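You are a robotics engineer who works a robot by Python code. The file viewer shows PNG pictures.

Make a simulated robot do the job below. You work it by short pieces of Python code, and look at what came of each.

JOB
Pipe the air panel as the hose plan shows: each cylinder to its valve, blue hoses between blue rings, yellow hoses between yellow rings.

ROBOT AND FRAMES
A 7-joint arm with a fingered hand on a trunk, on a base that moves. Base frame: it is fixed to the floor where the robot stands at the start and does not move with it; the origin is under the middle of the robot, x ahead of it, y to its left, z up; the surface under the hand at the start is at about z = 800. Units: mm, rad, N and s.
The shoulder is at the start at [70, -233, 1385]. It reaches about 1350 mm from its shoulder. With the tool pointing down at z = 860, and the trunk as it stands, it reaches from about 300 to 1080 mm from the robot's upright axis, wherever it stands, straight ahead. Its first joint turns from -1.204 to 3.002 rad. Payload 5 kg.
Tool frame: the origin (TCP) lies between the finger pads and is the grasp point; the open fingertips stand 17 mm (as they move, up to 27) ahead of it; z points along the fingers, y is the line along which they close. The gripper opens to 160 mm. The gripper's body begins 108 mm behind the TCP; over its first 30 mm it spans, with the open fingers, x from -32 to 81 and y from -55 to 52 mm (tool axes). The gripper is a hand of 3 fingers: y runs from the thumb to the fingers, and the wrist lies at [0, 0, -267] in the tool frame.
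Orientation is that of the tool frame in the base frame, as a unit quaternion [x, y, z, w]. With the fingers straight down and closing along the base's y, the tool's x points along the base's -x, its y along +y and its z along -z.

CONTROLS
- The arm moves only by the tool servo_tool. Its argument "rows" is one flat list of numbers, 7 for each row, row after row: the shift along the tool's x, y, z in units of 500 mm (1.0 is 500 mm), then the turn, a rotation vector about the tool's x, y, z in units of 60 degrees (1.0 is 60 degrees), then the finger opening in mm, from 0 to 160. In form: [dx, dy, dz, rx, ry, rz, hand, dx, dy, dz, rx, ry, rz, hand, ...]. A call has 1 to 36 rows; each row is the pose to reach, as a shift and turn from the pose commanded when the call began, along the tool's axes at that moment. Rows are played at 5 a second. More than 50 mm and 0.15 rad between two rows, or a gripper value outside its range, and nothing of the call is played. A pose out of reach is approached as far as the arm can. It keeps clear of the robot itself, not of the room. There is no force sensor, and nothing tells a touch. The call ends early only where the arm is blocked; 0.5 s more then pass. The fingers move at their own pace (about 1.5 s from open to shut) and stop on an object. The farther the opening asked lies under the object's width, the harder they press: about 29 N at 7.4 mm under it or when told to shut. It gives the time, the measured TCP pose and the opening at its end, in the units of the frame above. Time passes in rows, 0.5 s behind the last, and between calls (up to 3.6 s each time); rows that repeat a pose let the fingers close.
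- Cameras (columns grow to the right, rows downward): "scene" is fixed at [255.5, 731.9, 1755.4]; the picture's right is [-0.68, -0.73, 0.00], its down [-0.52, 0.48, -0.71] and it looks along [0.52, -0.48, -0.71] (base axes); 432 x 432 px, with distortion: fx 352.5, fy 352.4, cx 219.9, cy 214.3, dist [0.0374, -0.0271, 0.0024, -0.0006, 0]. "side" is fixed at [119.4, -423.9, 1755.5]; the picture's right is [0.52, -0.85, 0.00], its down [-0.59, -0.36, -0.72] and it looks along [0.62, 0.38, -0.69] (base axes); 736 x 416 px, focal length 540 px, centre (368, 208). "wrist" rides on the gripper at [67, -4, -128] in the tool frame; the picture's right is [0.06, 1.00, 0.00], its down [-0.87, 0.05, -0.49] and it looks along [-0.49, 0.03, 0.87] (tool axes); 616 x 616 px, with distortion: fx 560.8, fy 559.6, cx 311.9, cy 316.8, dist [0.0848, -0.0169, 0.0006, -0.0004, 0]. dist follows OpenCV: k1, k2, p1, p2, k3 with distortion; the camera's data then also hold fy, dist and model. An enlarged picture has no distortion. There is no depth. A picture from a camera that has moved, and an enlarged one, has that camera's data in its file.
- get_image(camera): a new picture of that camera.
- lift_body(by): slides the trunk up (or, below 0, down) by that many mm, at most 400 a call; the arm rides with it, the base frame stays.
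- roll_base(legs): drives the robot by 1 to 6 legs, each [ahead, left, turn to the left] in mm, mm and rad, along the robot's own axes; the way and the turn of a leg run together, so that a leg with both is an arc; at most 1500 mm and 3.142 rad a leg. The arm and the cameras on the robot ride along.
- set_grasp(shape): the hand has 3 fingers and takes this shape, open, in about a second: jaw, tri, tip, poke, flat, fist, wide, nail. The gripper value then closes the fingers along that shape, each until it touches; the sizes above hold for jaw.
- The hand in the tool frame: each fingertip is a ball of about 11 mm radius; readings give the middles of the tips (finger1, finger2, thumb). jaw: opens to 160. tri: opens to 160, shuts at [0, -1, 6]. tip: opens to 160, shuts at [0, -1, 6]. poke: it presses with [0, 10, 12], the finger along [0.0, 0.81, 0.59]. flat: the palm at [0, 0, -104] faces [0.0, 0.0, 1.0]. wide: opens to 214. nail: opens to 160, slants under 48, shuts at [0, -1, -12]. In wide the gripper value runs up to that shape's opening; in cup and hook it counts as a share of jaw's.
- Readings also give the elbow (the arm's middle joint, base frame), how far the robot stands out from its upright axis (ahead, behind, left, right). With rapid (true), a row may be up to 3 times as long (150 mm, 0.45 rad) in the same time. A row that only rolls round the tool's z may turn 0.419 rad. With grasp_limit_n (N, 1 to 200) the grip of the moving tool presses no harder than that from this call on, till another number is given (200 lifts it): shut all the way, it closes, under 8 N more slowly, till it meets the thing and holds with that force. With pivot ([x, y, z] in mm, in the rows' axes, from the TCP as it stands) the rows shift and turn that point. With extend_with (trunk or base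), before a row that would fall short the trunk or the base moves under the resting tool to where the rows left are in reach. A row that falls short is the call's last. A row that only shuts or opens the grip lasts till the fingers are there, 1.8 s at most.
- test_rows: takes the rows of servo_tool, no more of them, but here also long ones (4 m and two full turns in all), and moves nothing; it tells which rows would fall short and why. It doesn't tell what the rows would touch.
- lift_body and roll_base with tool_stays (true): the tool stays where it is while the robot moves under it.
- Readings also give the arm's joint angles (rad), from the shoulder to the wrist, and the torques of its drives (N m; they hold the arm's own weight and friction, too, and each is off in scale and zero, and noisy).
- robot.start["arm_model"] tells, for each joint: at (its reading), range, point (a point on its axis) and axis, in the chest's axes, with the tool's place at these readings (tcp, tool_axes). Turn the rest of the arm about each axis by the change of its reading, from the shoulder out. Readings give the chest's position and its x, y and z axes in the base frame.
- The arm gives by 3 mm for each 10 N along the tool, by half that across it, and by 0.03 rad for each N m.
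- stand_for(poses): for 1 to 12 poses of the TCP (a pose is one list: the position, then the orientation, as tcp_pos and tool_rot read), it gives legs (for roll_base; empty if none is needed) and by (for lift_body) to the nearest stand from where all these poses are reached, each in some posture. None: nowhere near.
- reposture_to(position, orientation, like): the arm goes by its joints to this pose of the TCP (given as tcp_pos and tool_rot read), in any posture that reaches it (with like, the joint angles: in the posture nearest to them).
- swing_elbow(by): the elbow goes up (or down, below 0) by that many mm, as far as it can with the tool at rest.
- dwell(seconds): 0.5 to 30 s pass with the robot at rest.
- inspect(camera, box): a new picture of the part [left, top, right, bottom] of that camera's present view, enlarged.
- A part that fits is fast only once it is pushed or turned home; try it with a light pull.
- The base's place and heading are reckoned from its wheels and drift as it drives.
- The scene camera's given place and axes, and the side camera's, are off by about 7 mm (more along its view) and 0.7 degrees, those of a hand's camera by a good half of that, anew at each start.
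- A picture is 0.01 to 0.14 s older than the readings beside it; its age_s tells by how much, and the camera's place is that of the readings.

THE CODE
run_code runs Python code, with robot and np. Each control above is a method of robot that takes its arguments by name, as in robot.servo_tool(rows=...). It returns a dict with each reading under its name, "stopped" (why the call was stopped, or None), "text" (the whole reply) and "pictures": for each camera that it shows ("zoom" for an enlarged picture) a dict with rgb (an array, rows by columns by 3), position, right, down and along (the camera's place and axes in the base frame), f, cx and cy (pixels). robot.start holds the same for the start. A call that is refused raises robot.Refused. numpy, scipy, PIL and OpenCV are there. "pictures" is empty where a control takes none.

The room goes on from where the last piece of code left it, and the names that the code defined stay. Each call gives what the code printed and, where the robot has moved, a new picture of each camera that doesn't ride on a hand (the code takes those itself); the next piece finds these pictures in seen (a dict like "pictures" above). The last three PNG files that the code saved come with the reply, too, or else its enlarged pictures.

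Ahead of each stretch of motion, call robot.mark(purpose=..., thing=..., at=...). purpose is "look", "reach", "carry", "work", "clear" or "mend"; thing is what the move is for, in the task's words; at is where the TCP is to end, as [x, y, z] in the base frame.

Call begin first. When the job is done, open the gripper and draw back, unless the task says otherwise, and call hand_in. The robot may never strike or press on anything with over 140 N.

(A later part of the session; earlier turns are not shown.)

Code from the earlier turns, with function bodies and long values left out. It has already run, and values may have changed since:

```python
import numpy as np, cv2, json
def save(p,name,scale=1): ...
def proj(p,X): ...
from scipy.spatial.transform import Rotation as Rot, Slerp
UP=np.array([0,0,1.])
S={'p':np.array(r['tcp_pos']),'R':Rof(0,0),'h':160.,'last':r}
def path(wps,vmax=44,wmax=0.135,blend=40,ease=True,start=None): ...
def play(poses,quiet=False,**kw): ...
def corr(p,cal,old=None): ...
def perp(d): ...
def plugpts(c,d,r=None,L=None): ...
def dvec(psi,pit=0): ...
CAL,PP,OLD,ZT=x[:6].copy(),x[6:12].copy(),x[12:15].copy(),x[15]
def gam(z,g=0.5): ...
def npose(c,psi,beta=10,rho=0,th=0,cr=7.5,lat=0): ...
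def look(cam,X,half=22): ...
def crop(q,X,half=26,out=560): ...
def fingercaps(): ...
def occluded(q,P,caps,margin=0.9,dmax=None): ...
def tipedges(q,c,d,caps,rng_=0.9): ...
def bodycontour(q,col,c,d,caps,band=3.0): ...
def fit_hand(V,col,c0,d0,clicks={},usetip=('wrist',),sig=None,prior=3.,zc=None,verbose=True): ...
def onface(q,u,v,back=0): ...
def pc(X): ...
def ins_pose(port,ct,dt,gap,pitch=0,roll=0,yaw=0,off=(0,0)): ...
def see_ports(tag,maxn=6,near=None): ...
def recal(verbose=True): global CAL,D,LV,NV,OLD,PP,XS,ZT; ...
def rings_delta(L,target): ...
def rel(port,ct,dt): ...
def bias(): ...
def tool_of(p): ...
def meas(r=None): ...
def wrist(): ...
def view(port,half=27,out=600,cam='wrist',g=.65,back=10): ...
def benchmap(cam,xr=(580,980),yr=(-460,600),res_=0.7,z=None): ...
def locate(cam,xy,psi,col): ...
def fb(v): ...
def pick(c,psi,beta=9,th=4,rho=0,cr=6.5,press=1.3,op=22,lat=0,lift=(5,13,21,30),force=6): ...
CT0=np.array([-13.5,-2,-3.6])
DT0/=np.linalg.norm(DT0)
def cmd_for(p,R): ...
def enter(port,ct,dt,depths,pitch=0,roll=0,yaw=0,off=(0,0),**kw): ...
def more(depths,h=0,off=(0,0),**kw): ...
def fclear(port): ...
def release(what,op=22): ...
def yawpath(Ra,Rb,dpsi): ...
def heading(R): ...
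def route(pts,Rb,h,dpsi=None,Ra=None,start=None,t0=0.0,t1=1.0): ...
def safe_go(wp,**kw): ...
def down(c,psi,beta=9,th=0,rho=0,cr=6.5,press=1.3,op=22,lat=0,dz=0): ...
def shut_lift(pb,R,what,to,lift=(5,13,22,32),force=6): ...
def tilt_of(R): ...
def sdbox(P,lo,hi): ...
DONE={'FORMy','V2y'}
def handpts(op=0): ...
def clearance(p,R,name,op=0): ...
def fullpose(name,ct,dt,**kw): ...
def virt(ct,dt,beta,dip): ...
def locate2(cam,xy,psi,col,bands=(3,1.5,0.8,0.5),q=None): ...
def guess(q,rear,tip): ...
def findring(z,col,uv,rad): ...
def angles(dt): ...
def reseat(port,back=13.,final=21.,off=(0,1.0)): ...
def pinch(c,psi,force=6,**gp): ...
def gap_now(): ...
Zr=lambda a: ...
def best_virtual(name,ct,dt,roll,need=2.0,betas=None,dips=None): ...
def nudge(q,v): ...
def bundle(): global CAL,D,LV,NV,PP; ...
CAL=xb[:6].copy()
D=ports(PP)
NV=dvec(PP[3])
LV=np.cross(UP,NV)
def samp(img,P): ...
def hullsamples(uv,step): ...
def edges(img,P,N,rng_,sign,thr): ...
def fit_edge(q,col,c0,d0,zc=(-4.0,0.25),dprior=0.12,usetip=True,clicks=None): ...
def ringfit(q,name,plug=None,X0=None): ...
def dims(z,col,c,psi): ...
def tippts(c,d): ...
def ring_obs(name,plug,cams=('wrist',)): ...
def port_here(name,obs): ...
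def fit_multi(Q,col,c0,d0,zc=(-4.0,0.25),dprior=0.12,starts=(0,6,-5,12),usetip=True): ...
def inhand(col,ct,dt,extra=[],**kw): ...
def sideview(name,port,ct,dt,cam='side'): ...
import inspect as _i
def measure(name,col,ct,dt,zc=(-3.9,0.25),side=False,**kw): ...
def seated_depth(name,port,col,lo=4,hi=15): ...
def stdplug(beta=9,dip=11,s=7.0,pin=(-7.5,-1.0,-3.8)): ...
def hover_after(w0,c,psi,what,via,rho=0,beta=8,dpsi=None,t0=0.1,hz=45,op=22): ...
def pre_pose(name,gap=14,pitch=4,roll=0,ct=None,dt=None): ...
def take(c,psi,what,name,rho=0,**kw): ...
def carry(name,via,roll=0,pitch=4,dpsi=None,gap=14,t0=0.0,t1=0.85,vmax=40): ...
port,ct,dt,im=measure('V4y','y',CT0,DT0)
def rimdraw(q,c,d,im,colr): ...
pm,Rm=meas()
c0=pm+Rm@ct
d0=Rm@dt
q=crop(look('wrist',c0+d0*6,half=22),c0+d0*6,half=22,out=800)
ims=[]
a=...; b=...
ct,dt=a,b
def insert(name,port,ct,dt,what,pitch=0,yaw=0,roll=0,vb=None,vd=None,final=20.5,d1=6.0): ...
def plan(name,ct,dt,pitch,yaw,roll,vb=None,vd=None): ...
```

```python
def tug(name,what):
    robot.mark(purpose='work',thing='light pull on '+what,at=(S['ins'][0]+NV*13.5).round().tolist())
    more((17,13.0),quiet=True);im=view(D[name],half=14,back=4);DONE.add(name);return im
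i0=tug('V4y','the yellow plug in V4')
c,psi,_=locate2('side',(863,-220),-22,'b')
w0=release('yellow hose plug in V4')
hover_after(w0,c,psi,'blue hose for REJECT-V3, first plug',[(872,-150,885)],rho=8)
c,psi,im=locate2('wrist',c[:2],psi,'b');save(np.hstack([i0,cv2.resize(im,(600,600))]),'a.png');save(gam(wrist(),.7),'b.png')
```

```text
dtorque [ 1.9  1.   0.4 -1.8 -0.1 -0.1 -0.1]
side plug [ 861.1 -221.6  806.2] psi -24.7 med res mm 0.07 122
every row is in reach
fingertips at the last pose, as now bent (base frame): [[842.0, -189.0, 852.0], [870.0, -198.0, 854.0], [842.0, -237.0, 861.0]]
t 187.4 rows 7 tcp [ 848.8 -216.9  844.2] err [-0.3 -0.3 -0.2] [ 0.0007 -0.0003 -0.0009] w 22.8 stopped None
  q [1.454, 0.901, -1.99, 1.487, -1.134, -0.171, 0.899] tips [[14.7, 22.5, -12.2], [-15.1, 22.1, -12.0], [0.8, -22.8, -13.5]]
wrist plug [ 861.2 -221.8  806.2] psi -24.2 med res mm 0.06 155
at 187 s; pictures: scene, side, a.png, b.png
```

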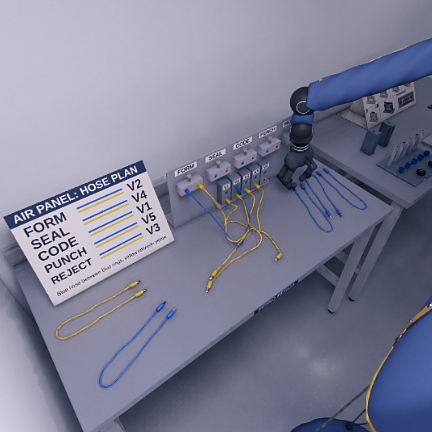

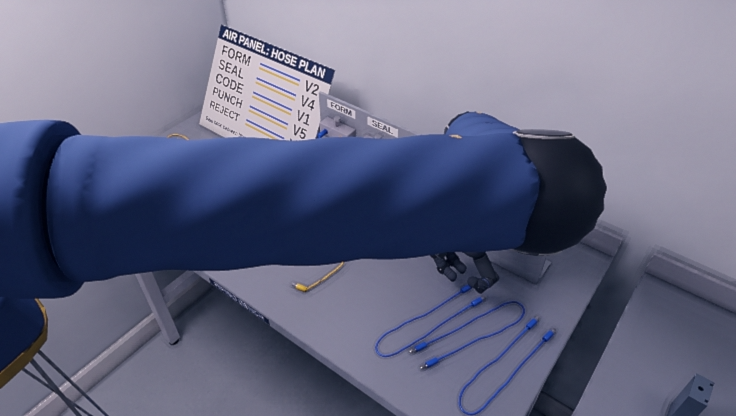

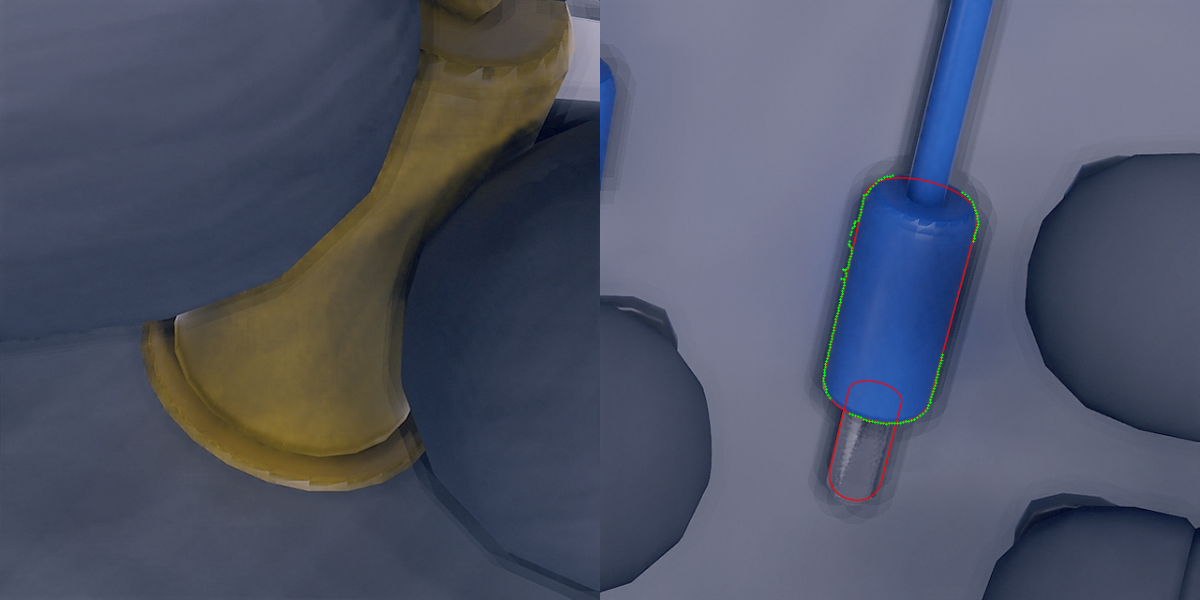

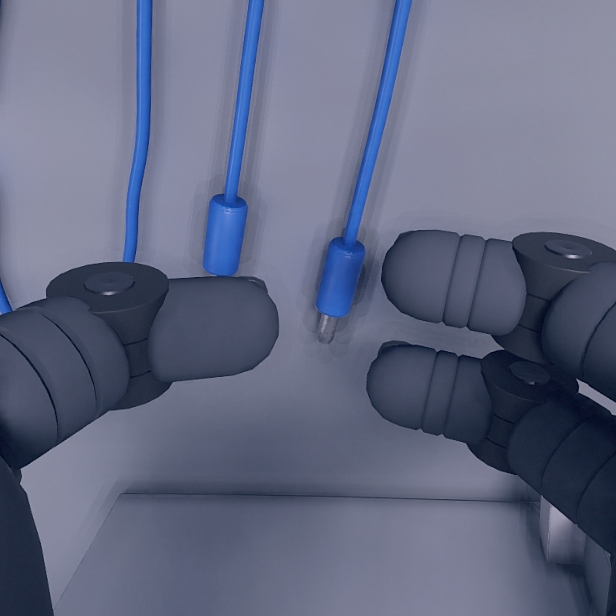

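```python
def measure(name,col,ct,dt,zc=(-3.9,0.25),**kw):
    ct,dt,im,V=inhand(col,ct,dt,zc=zc,**kw)
    pm,Rm=meas();c0=pm+Rm@ct;d0=Rm@dt;q=crop(look('wrist',c0+d0*8,half=24),c0+d0*8,half=24,out=800)
    best=None
    b,dp=angles(dt)
    for dp0 in (dp,dp-5,dp+5):
        cv,dv=virt(ct,dt,b,dp0);a_,b_,_=fit_multi([q],col,pm+Rm@cv,Rm@dv,zc=zc,starts=(0,))
        if best is None: best=(a_,b_)
    ct,dt=best;im=gam(q,.6).copy();rimdraw(q,pm+Rm@ct,Rm@dt,im,(255,0,0))
    obs=ring_obs(name,(pm+Rm@ct,Rm@dt));port=port_here(name,obs)
    print('port shift',(pc(port)-pc(D[name])).round(2),'ct',ct.round(2),'angles',np.round(angles(dt),1));rel(port,ct,dt)
    return port,ct,dt,im
print(clearance(*ins_pose(D['V3b'],CT0,DT0,-15,pitch=4,roll=8),'V3b'))
take(c,psi,'blue hose plug to V3 blue port','V3b',rho=8)
carry('V3b',[(850,-170,890)],roll=8)
port,ct,dt,im=measure('V3b','b',CT0,DT0);save(im,'a.png');save(gam(wrist(),.7),'b.png')
```

```text
{'thumb': (8.7, 25.1), 'front': (0.9, 6.3), 'rear': (28.9, 18.0), 'palm': (6.1, 99.0), 'box': (0.4, 99.0), 'wrist': (25.3, 99.0)}
t 190.3 rows 7 tcp [ 849.9 -216.8  800.8] err [ 0.9 -0.8  0.8] [0.0031 0.0045 0.0051] w 2.3 stopped None
  q [1.389, 0.871, -1.99, 1.426, -1.08, -0.178, 0.866] tips [[15.0, 5.5, -12.2], [-14.5, 12.3, -12.0], [-0.3, -16.7, -13.2]]
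pinch gap 29.0
gap after lift 25.9
every row is in reach
fingertips at the last pose, as now bent (base frame): [[884.0, -28.0, 888.0], [913.0, -21.0, 895.0], [900.0, -47.0, 890.0]]
t 193.7 rows 8 tcp [901.5 -31.5 877.5] err [ 0.5  0.2 -0.9] [0.0005 0.0009 0.0015] w 0.1 stopped None
  q [1.438, 0.86, -1.902, 1.614, -0.915, -0.131, 0.67] tips [[14.6, 1.6, -11.8], [-14.8, 12.0, -10.3], [0.7, -11.4, -11.6]]
gap 23.4
in hand c [-11.27  -1.21  -3.78] beta 7.8 dip 1.4 tip [-36.53  -4.69  -3.18] z@pinch -3.87 inliers [127, 127, 127, 108] dips [np.float64(1.4), np.float64(1.4), np.float64(1.4), np.float64(4.0)]
in hand c [-11.29  -1.19  -3.78] beta 7.9 dip 1.4 tip [-36.54  -4.67  -3.15] z@pinch -3.87 inliers [126] dips [np.float64(1.4)]
in hand c [-11.27  -1.18  -3.79] beta 7.9 dip 1.3 tip [-36.52  -4.68  -3.19] z@pinch -3.88 inliers [126] dips [np.float64(1.3)]
in hand c [-11.28  -1.19  -3.78] beta 7.9 dip 1.4 tip [-36.53  -4.68  -3.16] z@pinch -3.87 inliers [127] dips [np.float64(1.4)]
  rings [('V4b', 143, [-0.34, -1.74])]
port shift [-0.94 -0.25 -1.02] ct [-11.29  -1.19  -3.78] angles [7.9 1.4]
tip vs port: depth -16.1 left 0.18 up 0.74 | yaw -0.4 pitch 8.1
at 194 s; pictures: scene, side, a.png, b.png
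```

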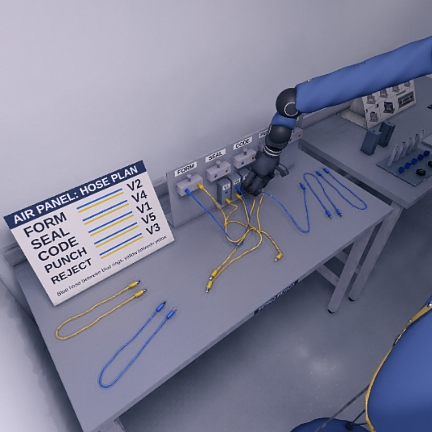

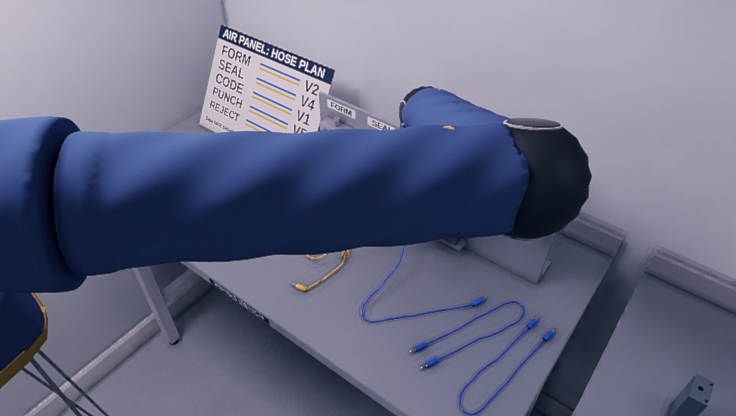

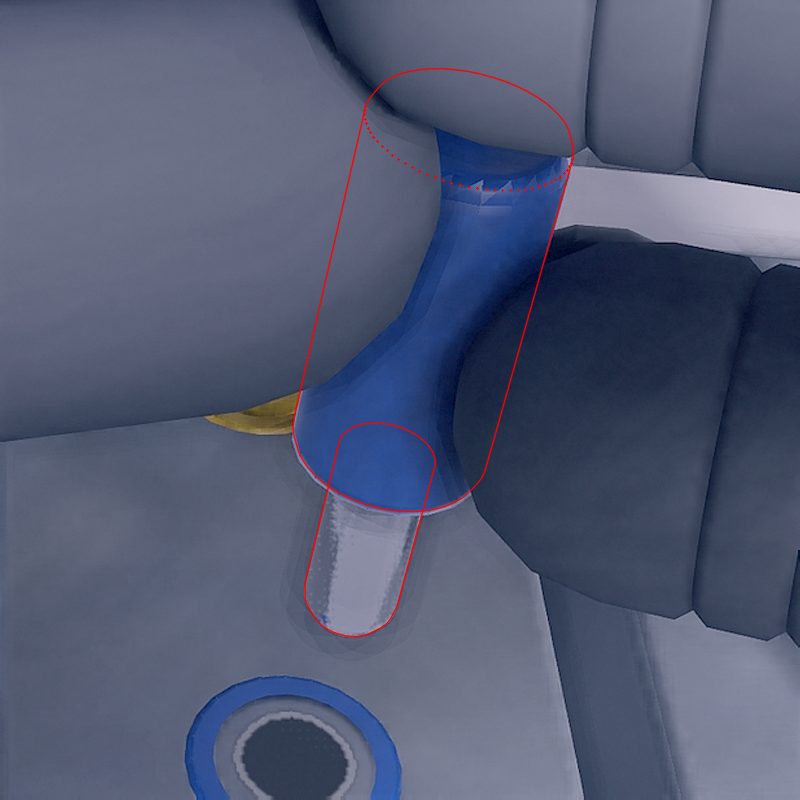

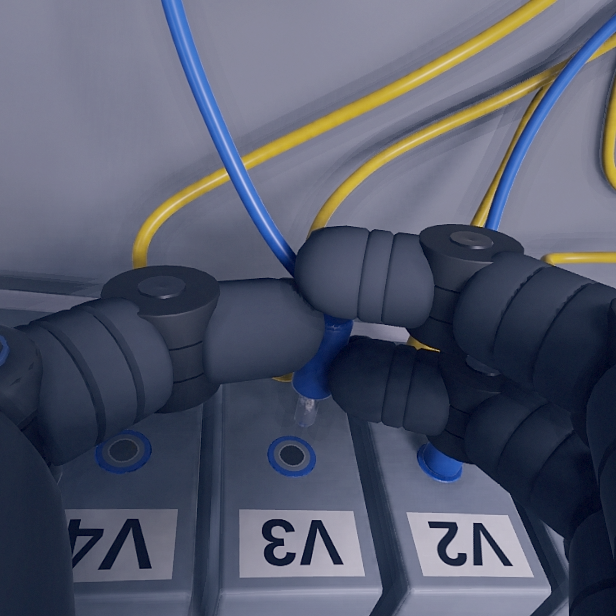

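```python
def ring_obs(name,plug,cams=('wrist',)):
    pm,Rm=meas();q0=corr(wrist(),CAL);out=[];rej=[]
    for n in sorted(D,key=lambda n:np.linalg.norm(D[n]-D[name]))[:9]:
        if n in DONE or np.linalg.norm(D[n]-D[name])>125 or (D[n]-q0['position'])@q0['along']<50: continue
        uv=proj(q0,D[n])
        if not(15<uv[0]<600 and 15<uv[1]<600): continue
        q=look('wrist',D[n],half=12)
        if n!=name and occluded(q,proj(q,D[n])[None],fingercaps(),margin=2)[0]: continue
        os_=[ringfit(q,n,plug=plug,X0=D[n]+LV*a+UP*b) for a,b in ((0,0),(0,-1.3),(0,1.3),(1.3,0),(-1.3,0))];os_=[o for o in os_ if o]
        if not os_: continue
        o=min(os_,key=lambda o:o[2]-o[1]*2e-4)
        if o[2]<(0.1 if n==name else 0.07) and (o[1]>=90 or n==name): out.append((n,q,proj(q,o[0]),o[1],(pc(o[0])-pc(D[n]))[1:]))
        else: rej.append((n,o[1],round(o[2],3)))
    print('  rings',[(n,k,e.round(2).tolist()) for n,q,uv,k,e in out],'rejected',rej)
    return out
pm,Rm=meas();obs=ring_obs('V3b',(pm+Rm@ct,Rm@dt));port=port_here('V3b',obs);print(pc(port)-pc(D['V3b']));rel(port,ct,dt)
plan('V3b',ct,dt,7,0,8,13,12);plan('V3b',ct,dt,7,2,8,14,13)
```

```text
rings [('V3b', 180, [0.05, -1.75]), ('V4b', 143, [-0.34, -1.74])] rejected []
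[-1.07903074 -0.23213063 -0.94134255]
tip vs port: depth -16.0 left 0.16 up 0.66 | yaw -0.4 pitch 8.1
entry {'thumb': (14.8, 24.8), 'front': (7.4, 5.3), 'rear': (35.4, 22.1), 'palm': (9.8, 99.0), 'box': (1.8, 99.0), 'wrist': (27.4, 99.0)}
home  {'thumb': (4.4, 27.2), 'front': (0.0, 9.3), 'rear': (26.8, 20.4), 'palm': (7.2, 99.0), 'box': (4.1, 99.0), 'wrist': (28.8, 99.0)}
entry {'thumb': (13.3, 25.2), 'front': (7.7, 6.0), 'rear': (35.3, 24.0), 'palm': (8.3, 99.0), 'box': (1.2, 99.0), 'wrist': (26.7, 99.0)}
home  {'thumb': (4.1, 27.1), 'front': (0.4, 9.4), 'rear': (26.8, 20.9), 'palm': (8.8, 99.0), 'box': (5.6, 99.0), 'wrist': (30.6, 99.0)}
at 194 s; pictures: 822_zoom.png, 824_zoom.png, 826_zoom.png
```

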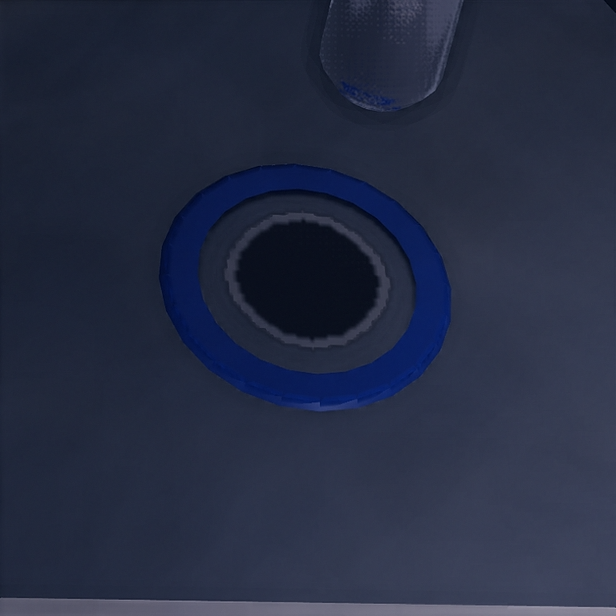

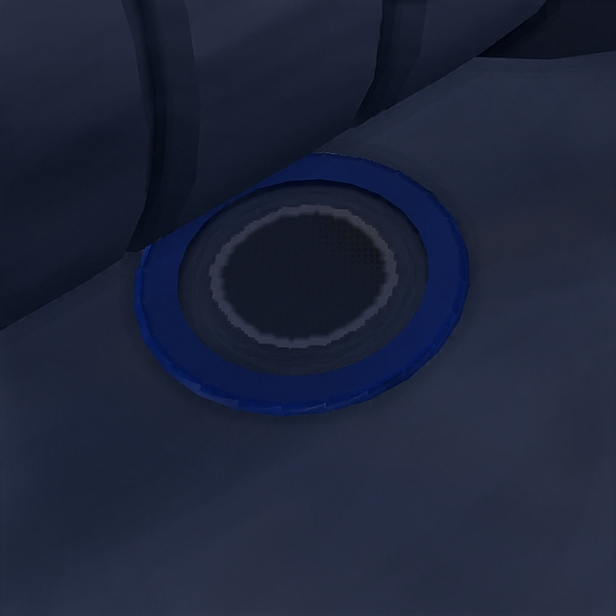

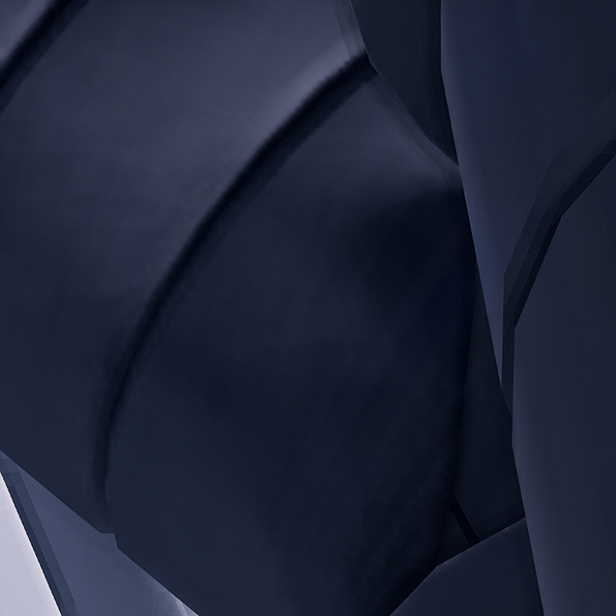

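```python
insert('V3b',port,ct,dt,'blue hose plug into V3 blue port',pitch=7,yaw=1.5,roll=8,vb=15,vd=13)
```

```text
t 195.0 rows 4 tcp [921.7 -34.2 878.5] err [-0.9  0.8 -0.2] [0.0015 0.0014 0.0022] w 0.1 stopped None
  q [1.445, 0.822, -1.911, 1.539, -0.929, -0.079, 0.62] tips [[14.6, 1.6, -11.8], [-14.8, 12.0, -10.3], [0.7, -11.4, -11.6]]
  dtorque [ 4.1 -1.7  1.7 -3.4  0.9 -0.8 -0.2]
tip vs port: depth 4.8 left 0.99 up 2.02 | yaw 1.5 pitch 7.1
t 196.3 rows 5 tcp [932.1 -35.  878.9] err [-5.2  0.8 -2.9] [0.0022 0.0081 0.0019] w 0.1 stopped None
  q [1.428, 0.86, -1.902, 1.567, -0.829, -0.115, 0.52] tips [[14.6, 1.6, -11.8], [-14.8, 12.0, -10.3], [0.7, -11.4, -11.6]]
  dtorque [10.5 -2.1 11.4 -5.2  3.7 -2.5 -0. ]
tip vs port: depth 16.8 left -0.98 up -0.32 | yaw -0.1 pitch -0.3
front finger to face -0.8
at 196 s; pictures: scene, side, a.png
```

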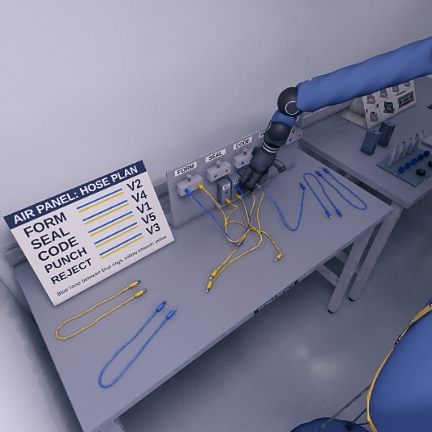

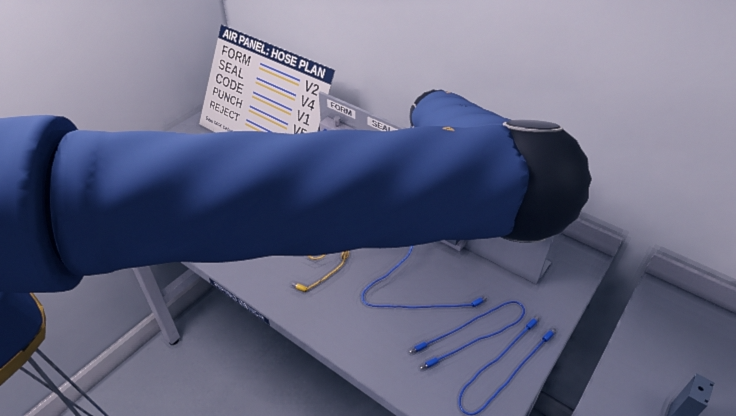

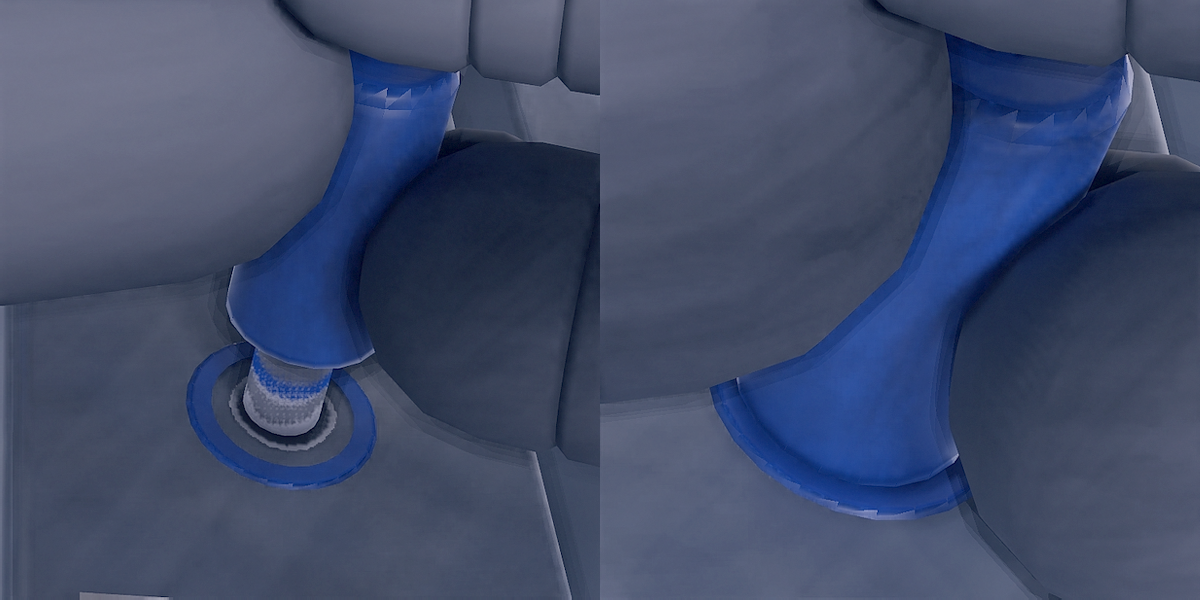

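```python
def tug(name,what):
    robot.mark(purpose='work',thing='light pull on '+what,at=(S['ins'][0]+NV*12).round().tolist())
    more((16,12.0),quiet=True);im=view(D[name],half=14,back=4);DONE.add(name);return im
def release(what,op=22):
    p0,R0=S['ins'];p1=p0+NV*13
    robot.mark(purpose='clear',thing=what,at=(p1-R0[:,2]*28-NV*8).round().tolist())
    play([(p1,R0,op)],quiet=True)
    return [(p1-R0[:,2]*26-NV*6,R0,op)]
i0=tug('V3b','the blue plug in V3')
save(benchmap('side',xr=(580,980),yr=(-480,200),res_=0.6),'c.png')
c,psi,im=locate2('side',(843,-254),-32,'b');save(np.hstack([i0,cv2.resize(im,(600,600))]),'a.png')
```

```text
dtorque [ 2.5 -1.2  0.2  2.1  0.1  1.3 -0.2]
side plug [ 840.  -257.   806.2] psi -25.4 med res mm 0.06 142
at 197 s; pictures: scene, side, c.png, a.png
```

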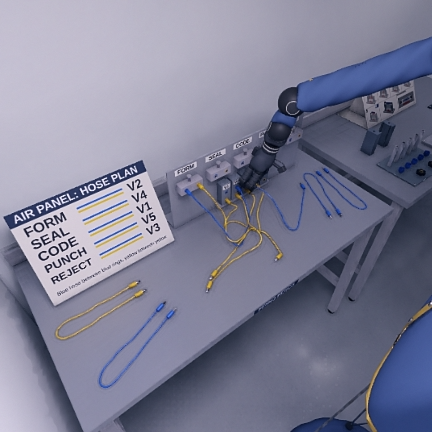

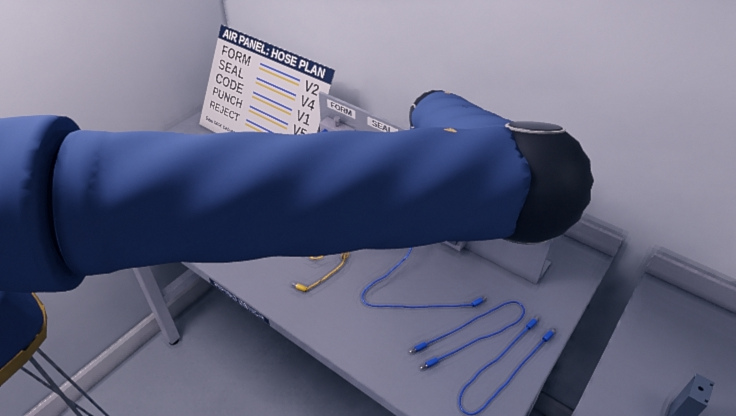

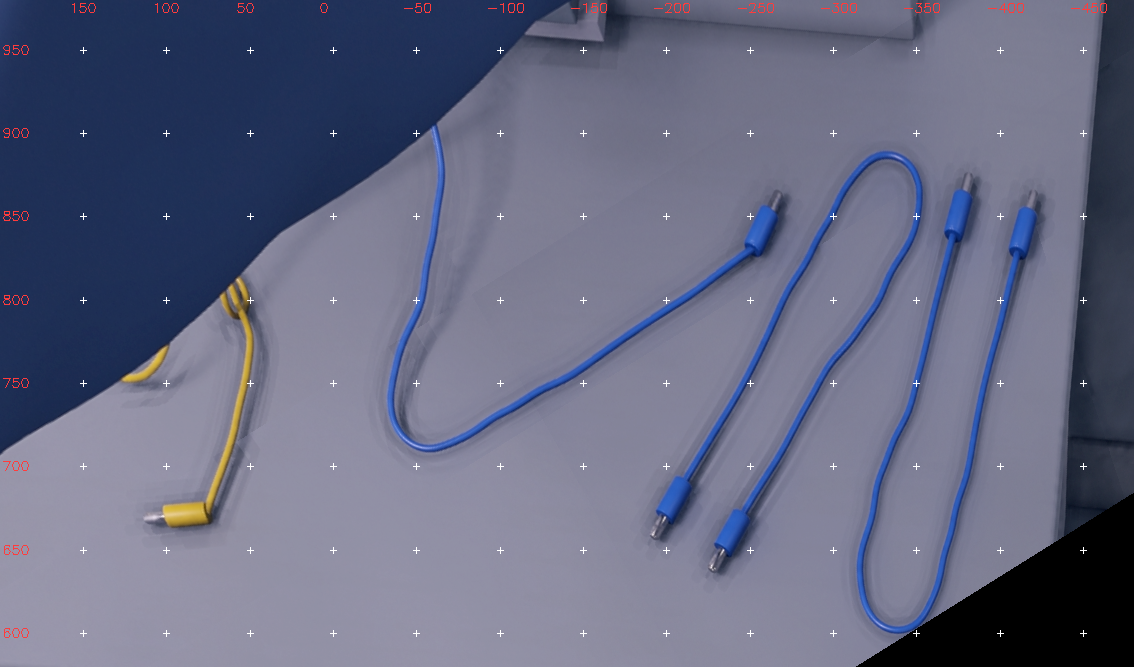

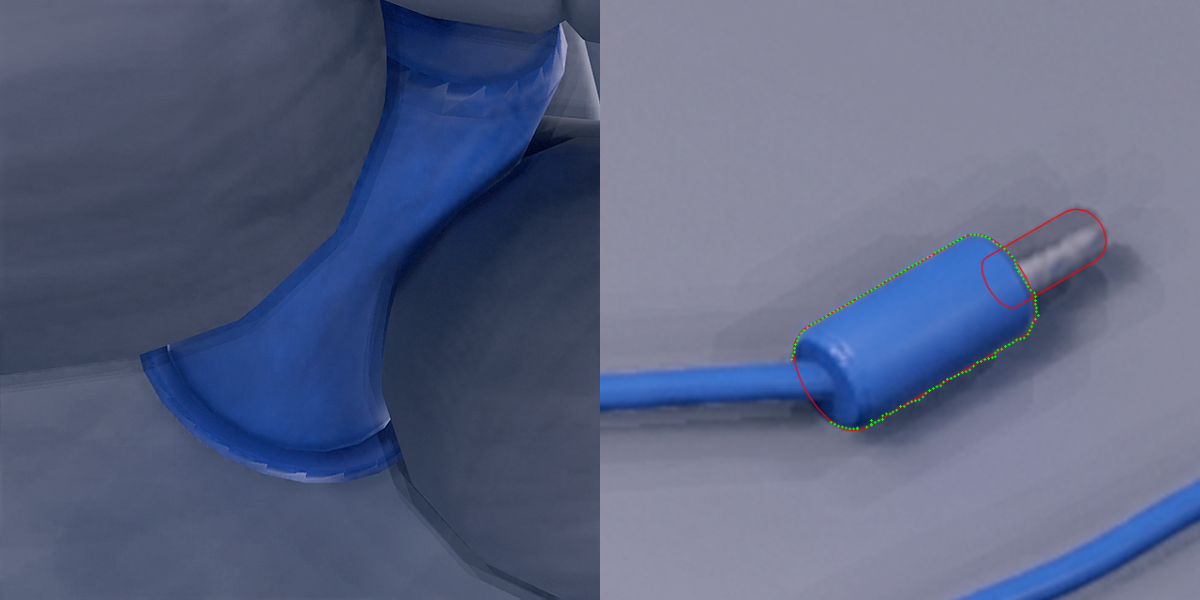

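```python
w0=release('blue hose plug in V3')
hover_after(w0,c,psi,'blue hose for REJECT-V3, second plug',[(868,-150,915)],rho=4,beta=6,op=33)
c,psi,im=locate2('wrist',c[:2],psi,'b');save(im,'a.png');save(gam(wrist(),.7),'b.png')
```

```text
every row is in reach
fingertips at the last pose, as now bent (base frame): [[822.0, -225.0, 854.0], [850.0, -235.0, 856.0], [821.0, -272.0, 859.0]]
t 200.3 rows 8 tcp [ 828.1 -251.3  844.6] err [-0.3 -0.1  0.2] [ 0.0069 -0.0007 -0.0016] w 30.0 stopped None
  q [1.421, 0.995, -1.95, 1.503, -1.084, -0.138, 0.859] tips [[14.7, 27.1, -11.7], [-15.1, 26.9, -11.0], [0.0, -27.8, -13.1]]
wrist plug [ 839.6 -256.   806.2] psi -25.1 med res mm 0.04 125
at 200 s; pictures: scene, side, a.png, b.png
```

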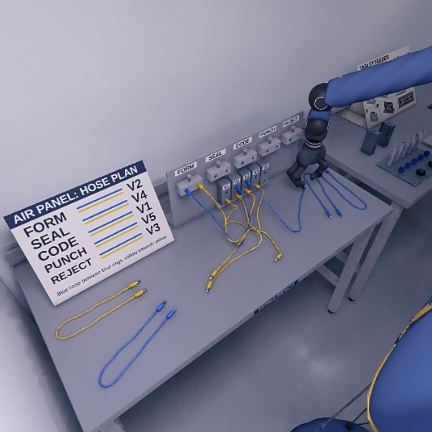

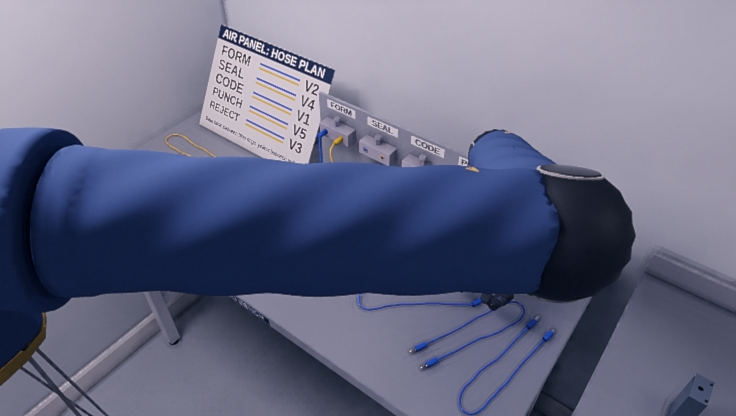

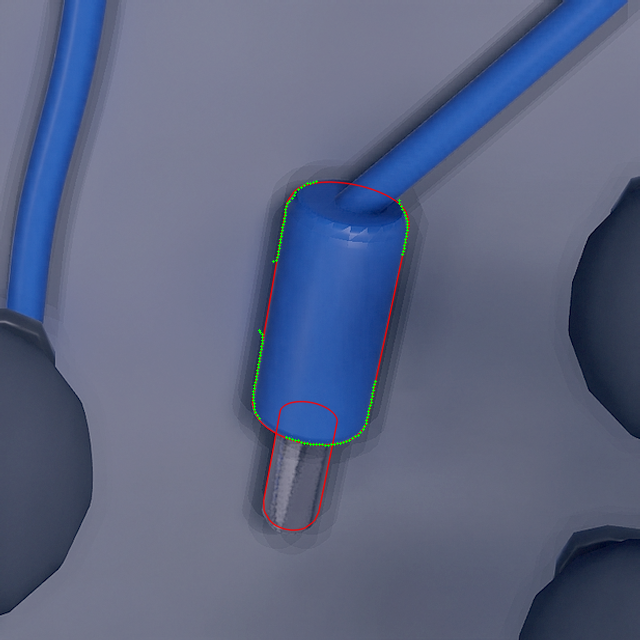

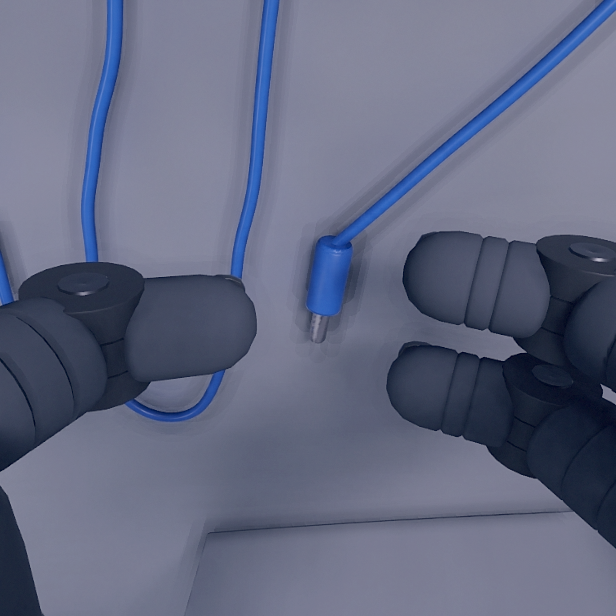

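```python
def topview(c,psi,half=60,res=0.2,z=None,cam='wrist'):
    z=ZT+3 if z is None else z;q=corr(look(cam,np.array([c[0],c[1],z]),half=half),CAL) if False else look(cam,np.array([c[0],c[1],z]),half=half)
    f=dvec(np.radians(psi));l=np.cross(UP,f);n=int(2*half/res);u=(np.arange(n)-n/2)*res
    X=np.array([c[0],c[1],z])+f*(-u)[:,None,None]+l*(-u)[None,:,None]
    uv=proj(q,X.reshape(-1,3)).reshape(n,n,2).astype(np.float32)
    im=cv2.remap(gam(q,.7),uv[...,0],uv[...,1],cv2.INTER_LINEAR)
    topx=lambda P:(int(n/2-((P-c)@l)/res),int(n/2-((P-c)@f)/res))
    return im,topx
def footprint(c,psi,op=22,cam='wrist',**gp):
    im,topx=topview(c,psi,cam=cam);im=im.copy()
    g={**dict(beta=8,th=3,rho=0,cr=6.5),**gp};p,R=npose(c,psi,**g)
    for t in ([15,op/2+11,-11.5],[-15,op/2+11,-11.5],[0,-op/2-11.5,-12.5]):
        P=p+R@np.array(t);cv2.circle(im,topx(P),55,(255,0,0),1);cv2.circle(im,topx(P),3,(255,0,0),-1)
        sg=np.sign(t[1]);cv2.line(im,topx(P),topx(P+R@np.array([0,sg*24,-8])),(255,0,0),1)
    return im
save(np.hstack([footprint(c,psi,op=33,beta=6,rho=4),footprint(c,psi,op=33,beta=0,rho=4,lat=3)]),'a.png')
```

```text
at 200 s; pictures: a.png
```

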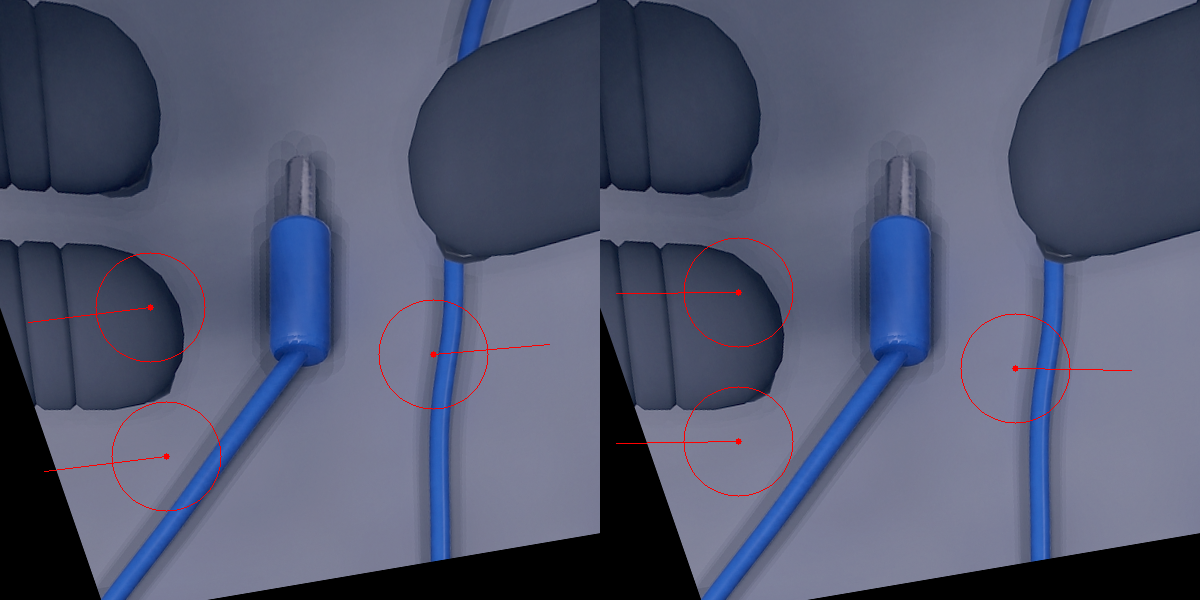

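```python
print(clearance(*ins_pose(D['REJECTb'],CT0,DT0,-15,pitch=0,roll=0),'REJECTb'))
take(c,psi,'blue hose plug to REJECT blue port','REJECTb',rho=7,beta=3,lat=3.2,op=22)
carry('REJECTb',[(835,-250,920)],roll=0,pitch=0)
port,ct,dt,im=measure('REJECTb','b',CT0,DT0);save(im,'a.png');save(gam(wrist(),.7),'b.png')
```

```text
{'thumb': (8.1, 99.0), 'front': (0.3, 99.0), 'rear': (28.7, 99.0), 'palm': (50.5, 99.0), 'box': (59.0, 99.0), 'wrist': (82.7, 99.0)}
t 203.1 rows 7 tcp [ 829.5 -247.3  800.5] err [0.7 0.4 0.6] [ 0.0043 -0.0017 -0.0025] w 0.4 stopped None
  q [1.36, 0.934, -1.951, 1.435, -1.07, -0.175, 0.911] tips [[15.1, 5.8, -12.3], [-15.1, 9.3, -11.5], [-0.6, -14.7, -13.0]]
pinch gap 24.0
gap after lift 22.7
every row is in reach
fingertips at the last pose, as now bent (base frame): [[866.0, -243.0, 992.0], [895.0, -238.0, 995.0], [882.0, -261.0, 994.0]]
t 207.0 rows 7 tcp [ 882.7 -247.5  982. ] err [0.9 0.1 0.9] [ 0.0015  0.0026 -0.0044] w 0.0 stopped None
  q [1.576, 1.047, -1.895, 1.534, -1.159, -0.033, 0.442] tips [[15.0, -2.9, -14.6], [-15.0, 9.9, -10.1], [0.5, -7.0, -14.6]]
gap 16.9
in hand c [-15.58  -4.66  -2.65] beta 15.0 dip 8.4 tip [-39.95 -11.17   1.09] z@pinch -3.89 inliers [77, 77, 80, 78] dips [np.float64(8.5), np.float64(8.4), np.float64(8.4), np.float64(8.5)]
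in hand c [-17.94  -4.25  -0.86] beta 19.1 dip 15.3 tip [-41.17 -12.32   5.89] z@pinch -3.89 inliers [75] dips [np.float64(15.3)]
in hand c [-16.12  -4.23  -2.28] beta 19.6 dip 9.9 tip [-39.79 -12.68   2.09] z@pinch -3.87 inliers [81] dips [np.float64(9.9)]
in hand c [-18.11  -4.53  -0.67] beta 17.0 dip 16.1 tip [-41.54 -11.7    6.39] z@pinch -3.87 inliers [80] dips [np.float64(16.1)]
  rings [] rejected [('REJECTb', 180, np.float64(0.101))]
port shift [-0.75 -0.76  0.27] ct [-17.94  -4.25  -0.86] angles [19.1 15.3]
tip vs port: depth -9.7 left -7.12 up -5.40 | yaw -11.1 pitch -9.8
at 208 s; pictures: scene, side, a.png, b.png
```

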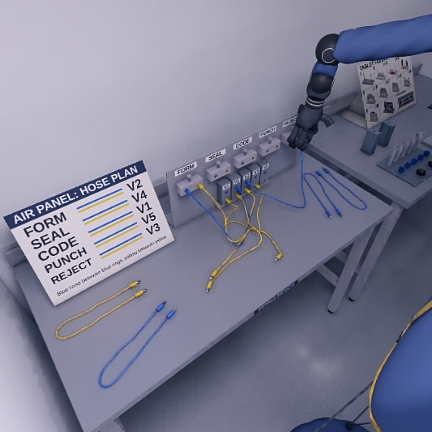

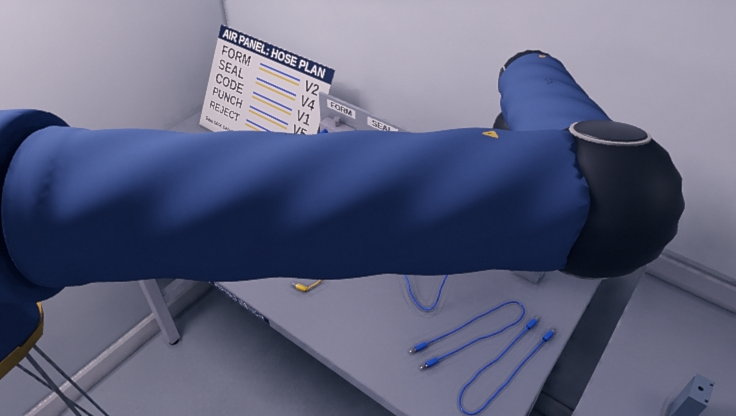

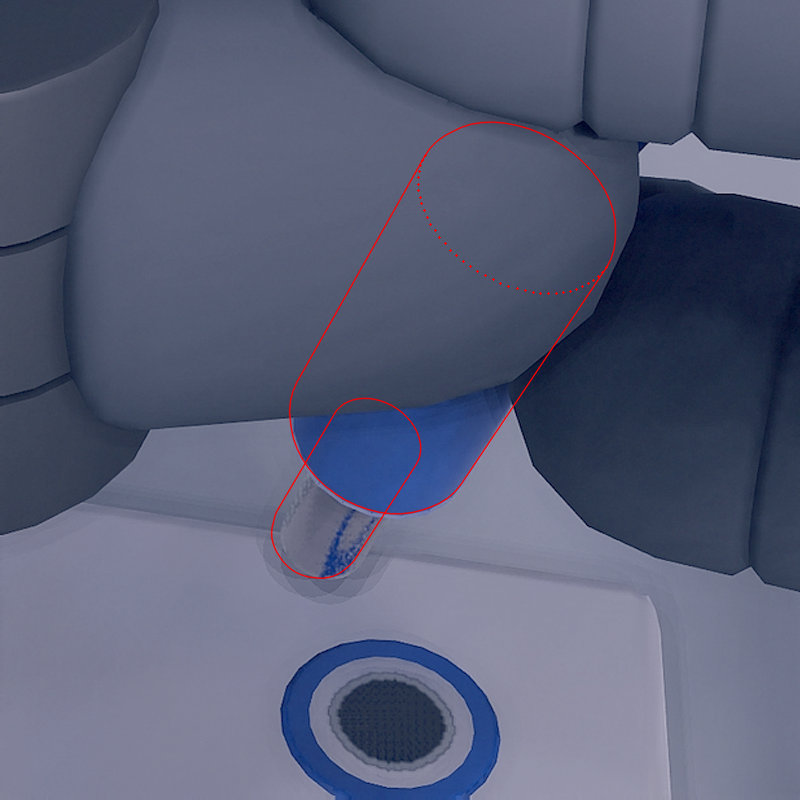

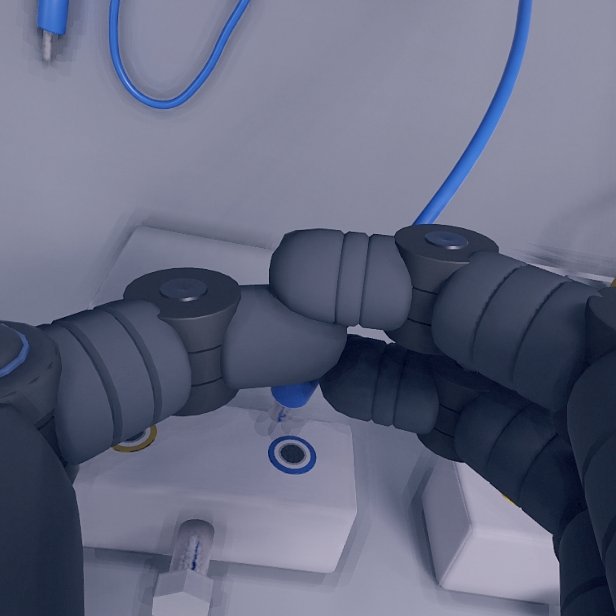

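```python
pm,Rm=meas();c0=pm+Rm@np.array([-16,-4,0.])
save(np.hstack([view(c0,half=45,cam='scene',back=0,out=700),view(c0,half=45,cam='side',back=0,out=700)]),'a.png')
c0=pm+Rm@ct;d0=Rm@dt;q=crop(look('wrist',c0+d0*14,half=17),c0+d0*14,half=17,out=800);ims=[]
for z0 in (-3.9,-1.5,1,3):
    a_,b_,im=fit_multi([q],'b',c0,d0,zc=(z0,3.0),starts=(0,),dprior=0.3);rel(D['REJECTb'],a_,b_);ims.append(im)
save(np.hstack([ims[0],ims[2]]),'b.png')
```

```text
in hand c [-19.13  -4.43   0.6 ] beta 17.2 dip 15.8 tip [-42.56 -11.71   7.54] z@pinch -2.84 inliers [80] dips [np.float64(15.8)]
tip vs port: depth -9.0 left -7.07 up -6.63 | yaw -9.2 pitch -10.2
in hand c [-19.61  -4.41   1.19] beta 17.5 dip 15.8 tip [-43.02 -11.78   8.12] z@pinch -2.39 inliers [85] dips [np.float64(15.8)]
tip vs port: depth -8.5 left -7.07 up -7.16 | yaw -9.4 pitch -10.2
in hand c [-19.83  -4.4    1.5 ] beta 17.4 dip 15.6 tip [-43.26 -11.77   8.35] z@pinch -2.11 inliers [83] dips [np.float64(15.6)]
tip vs port: depth -8.2 left -7.02 up -7.37 | yaw -9.4 pitch -10.0
in hand c [-20.23  -4.39   2.1 ] beta 17.5 dip 15.0 tip [-43.73 -11.78   8.69] z@pinch -1.47 inliers [80] dips [np.float64(15.0)]
tip vs port: depth -7.7 left -6.97 up -7.66 | yaw -9.4 pitch -9.4
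at 208 s; pictures: a.png, b.png
```

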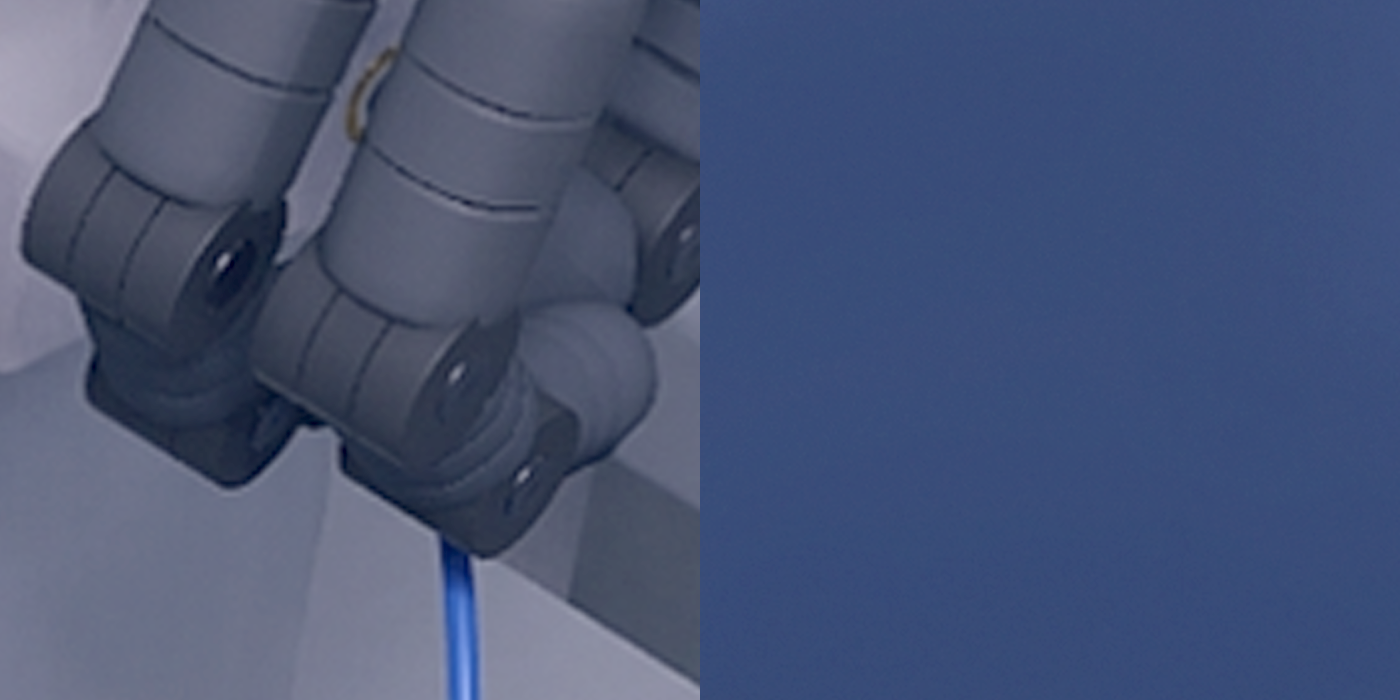

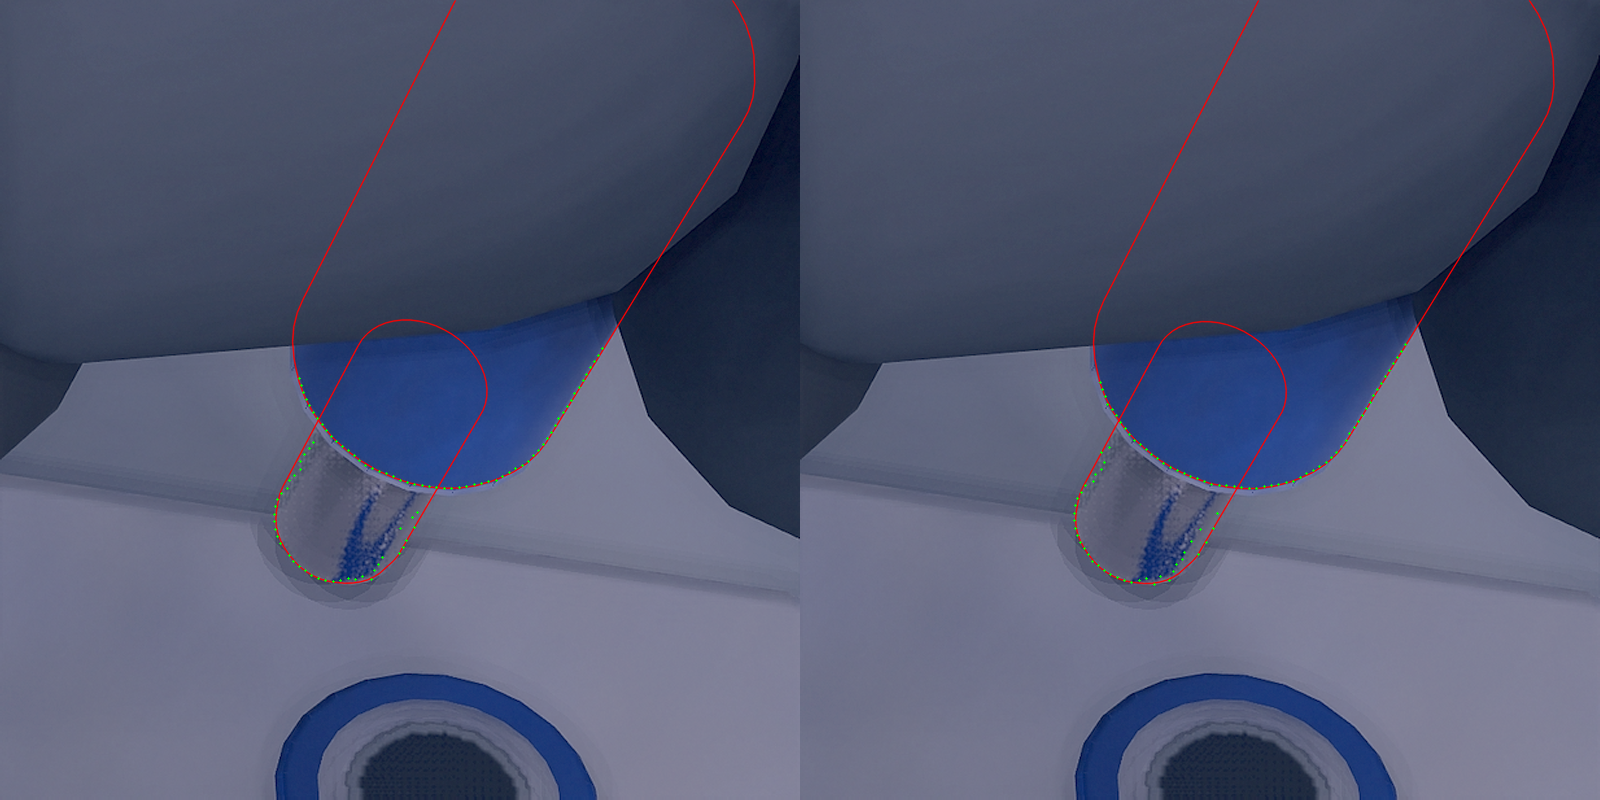

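```python
src=_i.getsource(ring_obs).replace("(0.1 if n==name else 0.07)","(0.14 if n==name else 0.08)");exec(src)
ct,dt,im=fit_multi([q],'b',c0,d0,zc=(-2.8,1.0),starts=(0,),dprior=0.3)
obs=ring_obs('REJECTb',(pm+Rm@ct,Rm@dt));port=port_here('REJECTb',obs);rel(port,ct,dt)
p1,R1=cmd_for(*ins_pose(port,ct,dt,4.5,pitch=-1,yaw=-1,off=(0,4.5)))
ps=path([(p1-NV*4+UP*1,R1,0),(p1,R1,0)],vmax=6,wmax=0.08,blend=4);print(len(ps));play(ps)
pm,Rm=meas();c0=pm+Rm@ct;d0=Rm@dt;q=crop(look('wrist',c0+d0*17,half=17),c0+d0*17,half=17,out=800)
ct,dt,im=fit_multi([q],'b',c0,d0,zc=(-2.8,1.0),starts=(0,),dprior=0.3)
obs=ring_obs('REJECTb',(pm+Rm@ct,Rm@dt));port=port_here('REJECTb',obs);rel(port,ct,dt);save(im,'a.png')
save(np.hstack([view(port,half=40,cam='scene',back=10,out=600),view(port,half=40,cam='side',back=10,out=600)]),'b.png')
```

```text
in hand c [-19.28  -4.41   0.79] beta 17.4 dip 15.8 tip [-42.7  -11.75   7.73] z@pinch -2.71 inliers [84] dips [np.float64(15.8)]
  rings [('REJECTb', 180, [-0.11, -1.0])] rejected []
tip vs port: depth -7.8 left -6.82 up -6.77 | yaw -9.4 pitch -10.2
6
t 209.9 rows 6 tcp [ 884.4 -245.9  985.4] err [-0.3  1.4  0.4] [ 0.001  -0.0023  0.0011] w 0.0 stopped None
  q [1.555, 1.147, -1.88, 1.641, -0.986, -0.108, 0.279] tips [[15.0, -2.9, -14.6], [-15.0, 9.9, -10.1], [0.5, -7.0, -14.6]]
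in hand c [-20.04  -5.67   0.88] beta 17.7 dip 15.3 tip [-43.46 -13.15   7.62] z@pinch -2.73 inliers [103] dips [np.float64(15.3)]
  rings [('REJECTb', 120, [0.46, -0.31])] rejected []
tip vs port: depth -4.2 left 0.41 up 3.77 | yaw -1.0 pitch -0.7
at 210 s; pictures: scene, side, a.png, b.png
```

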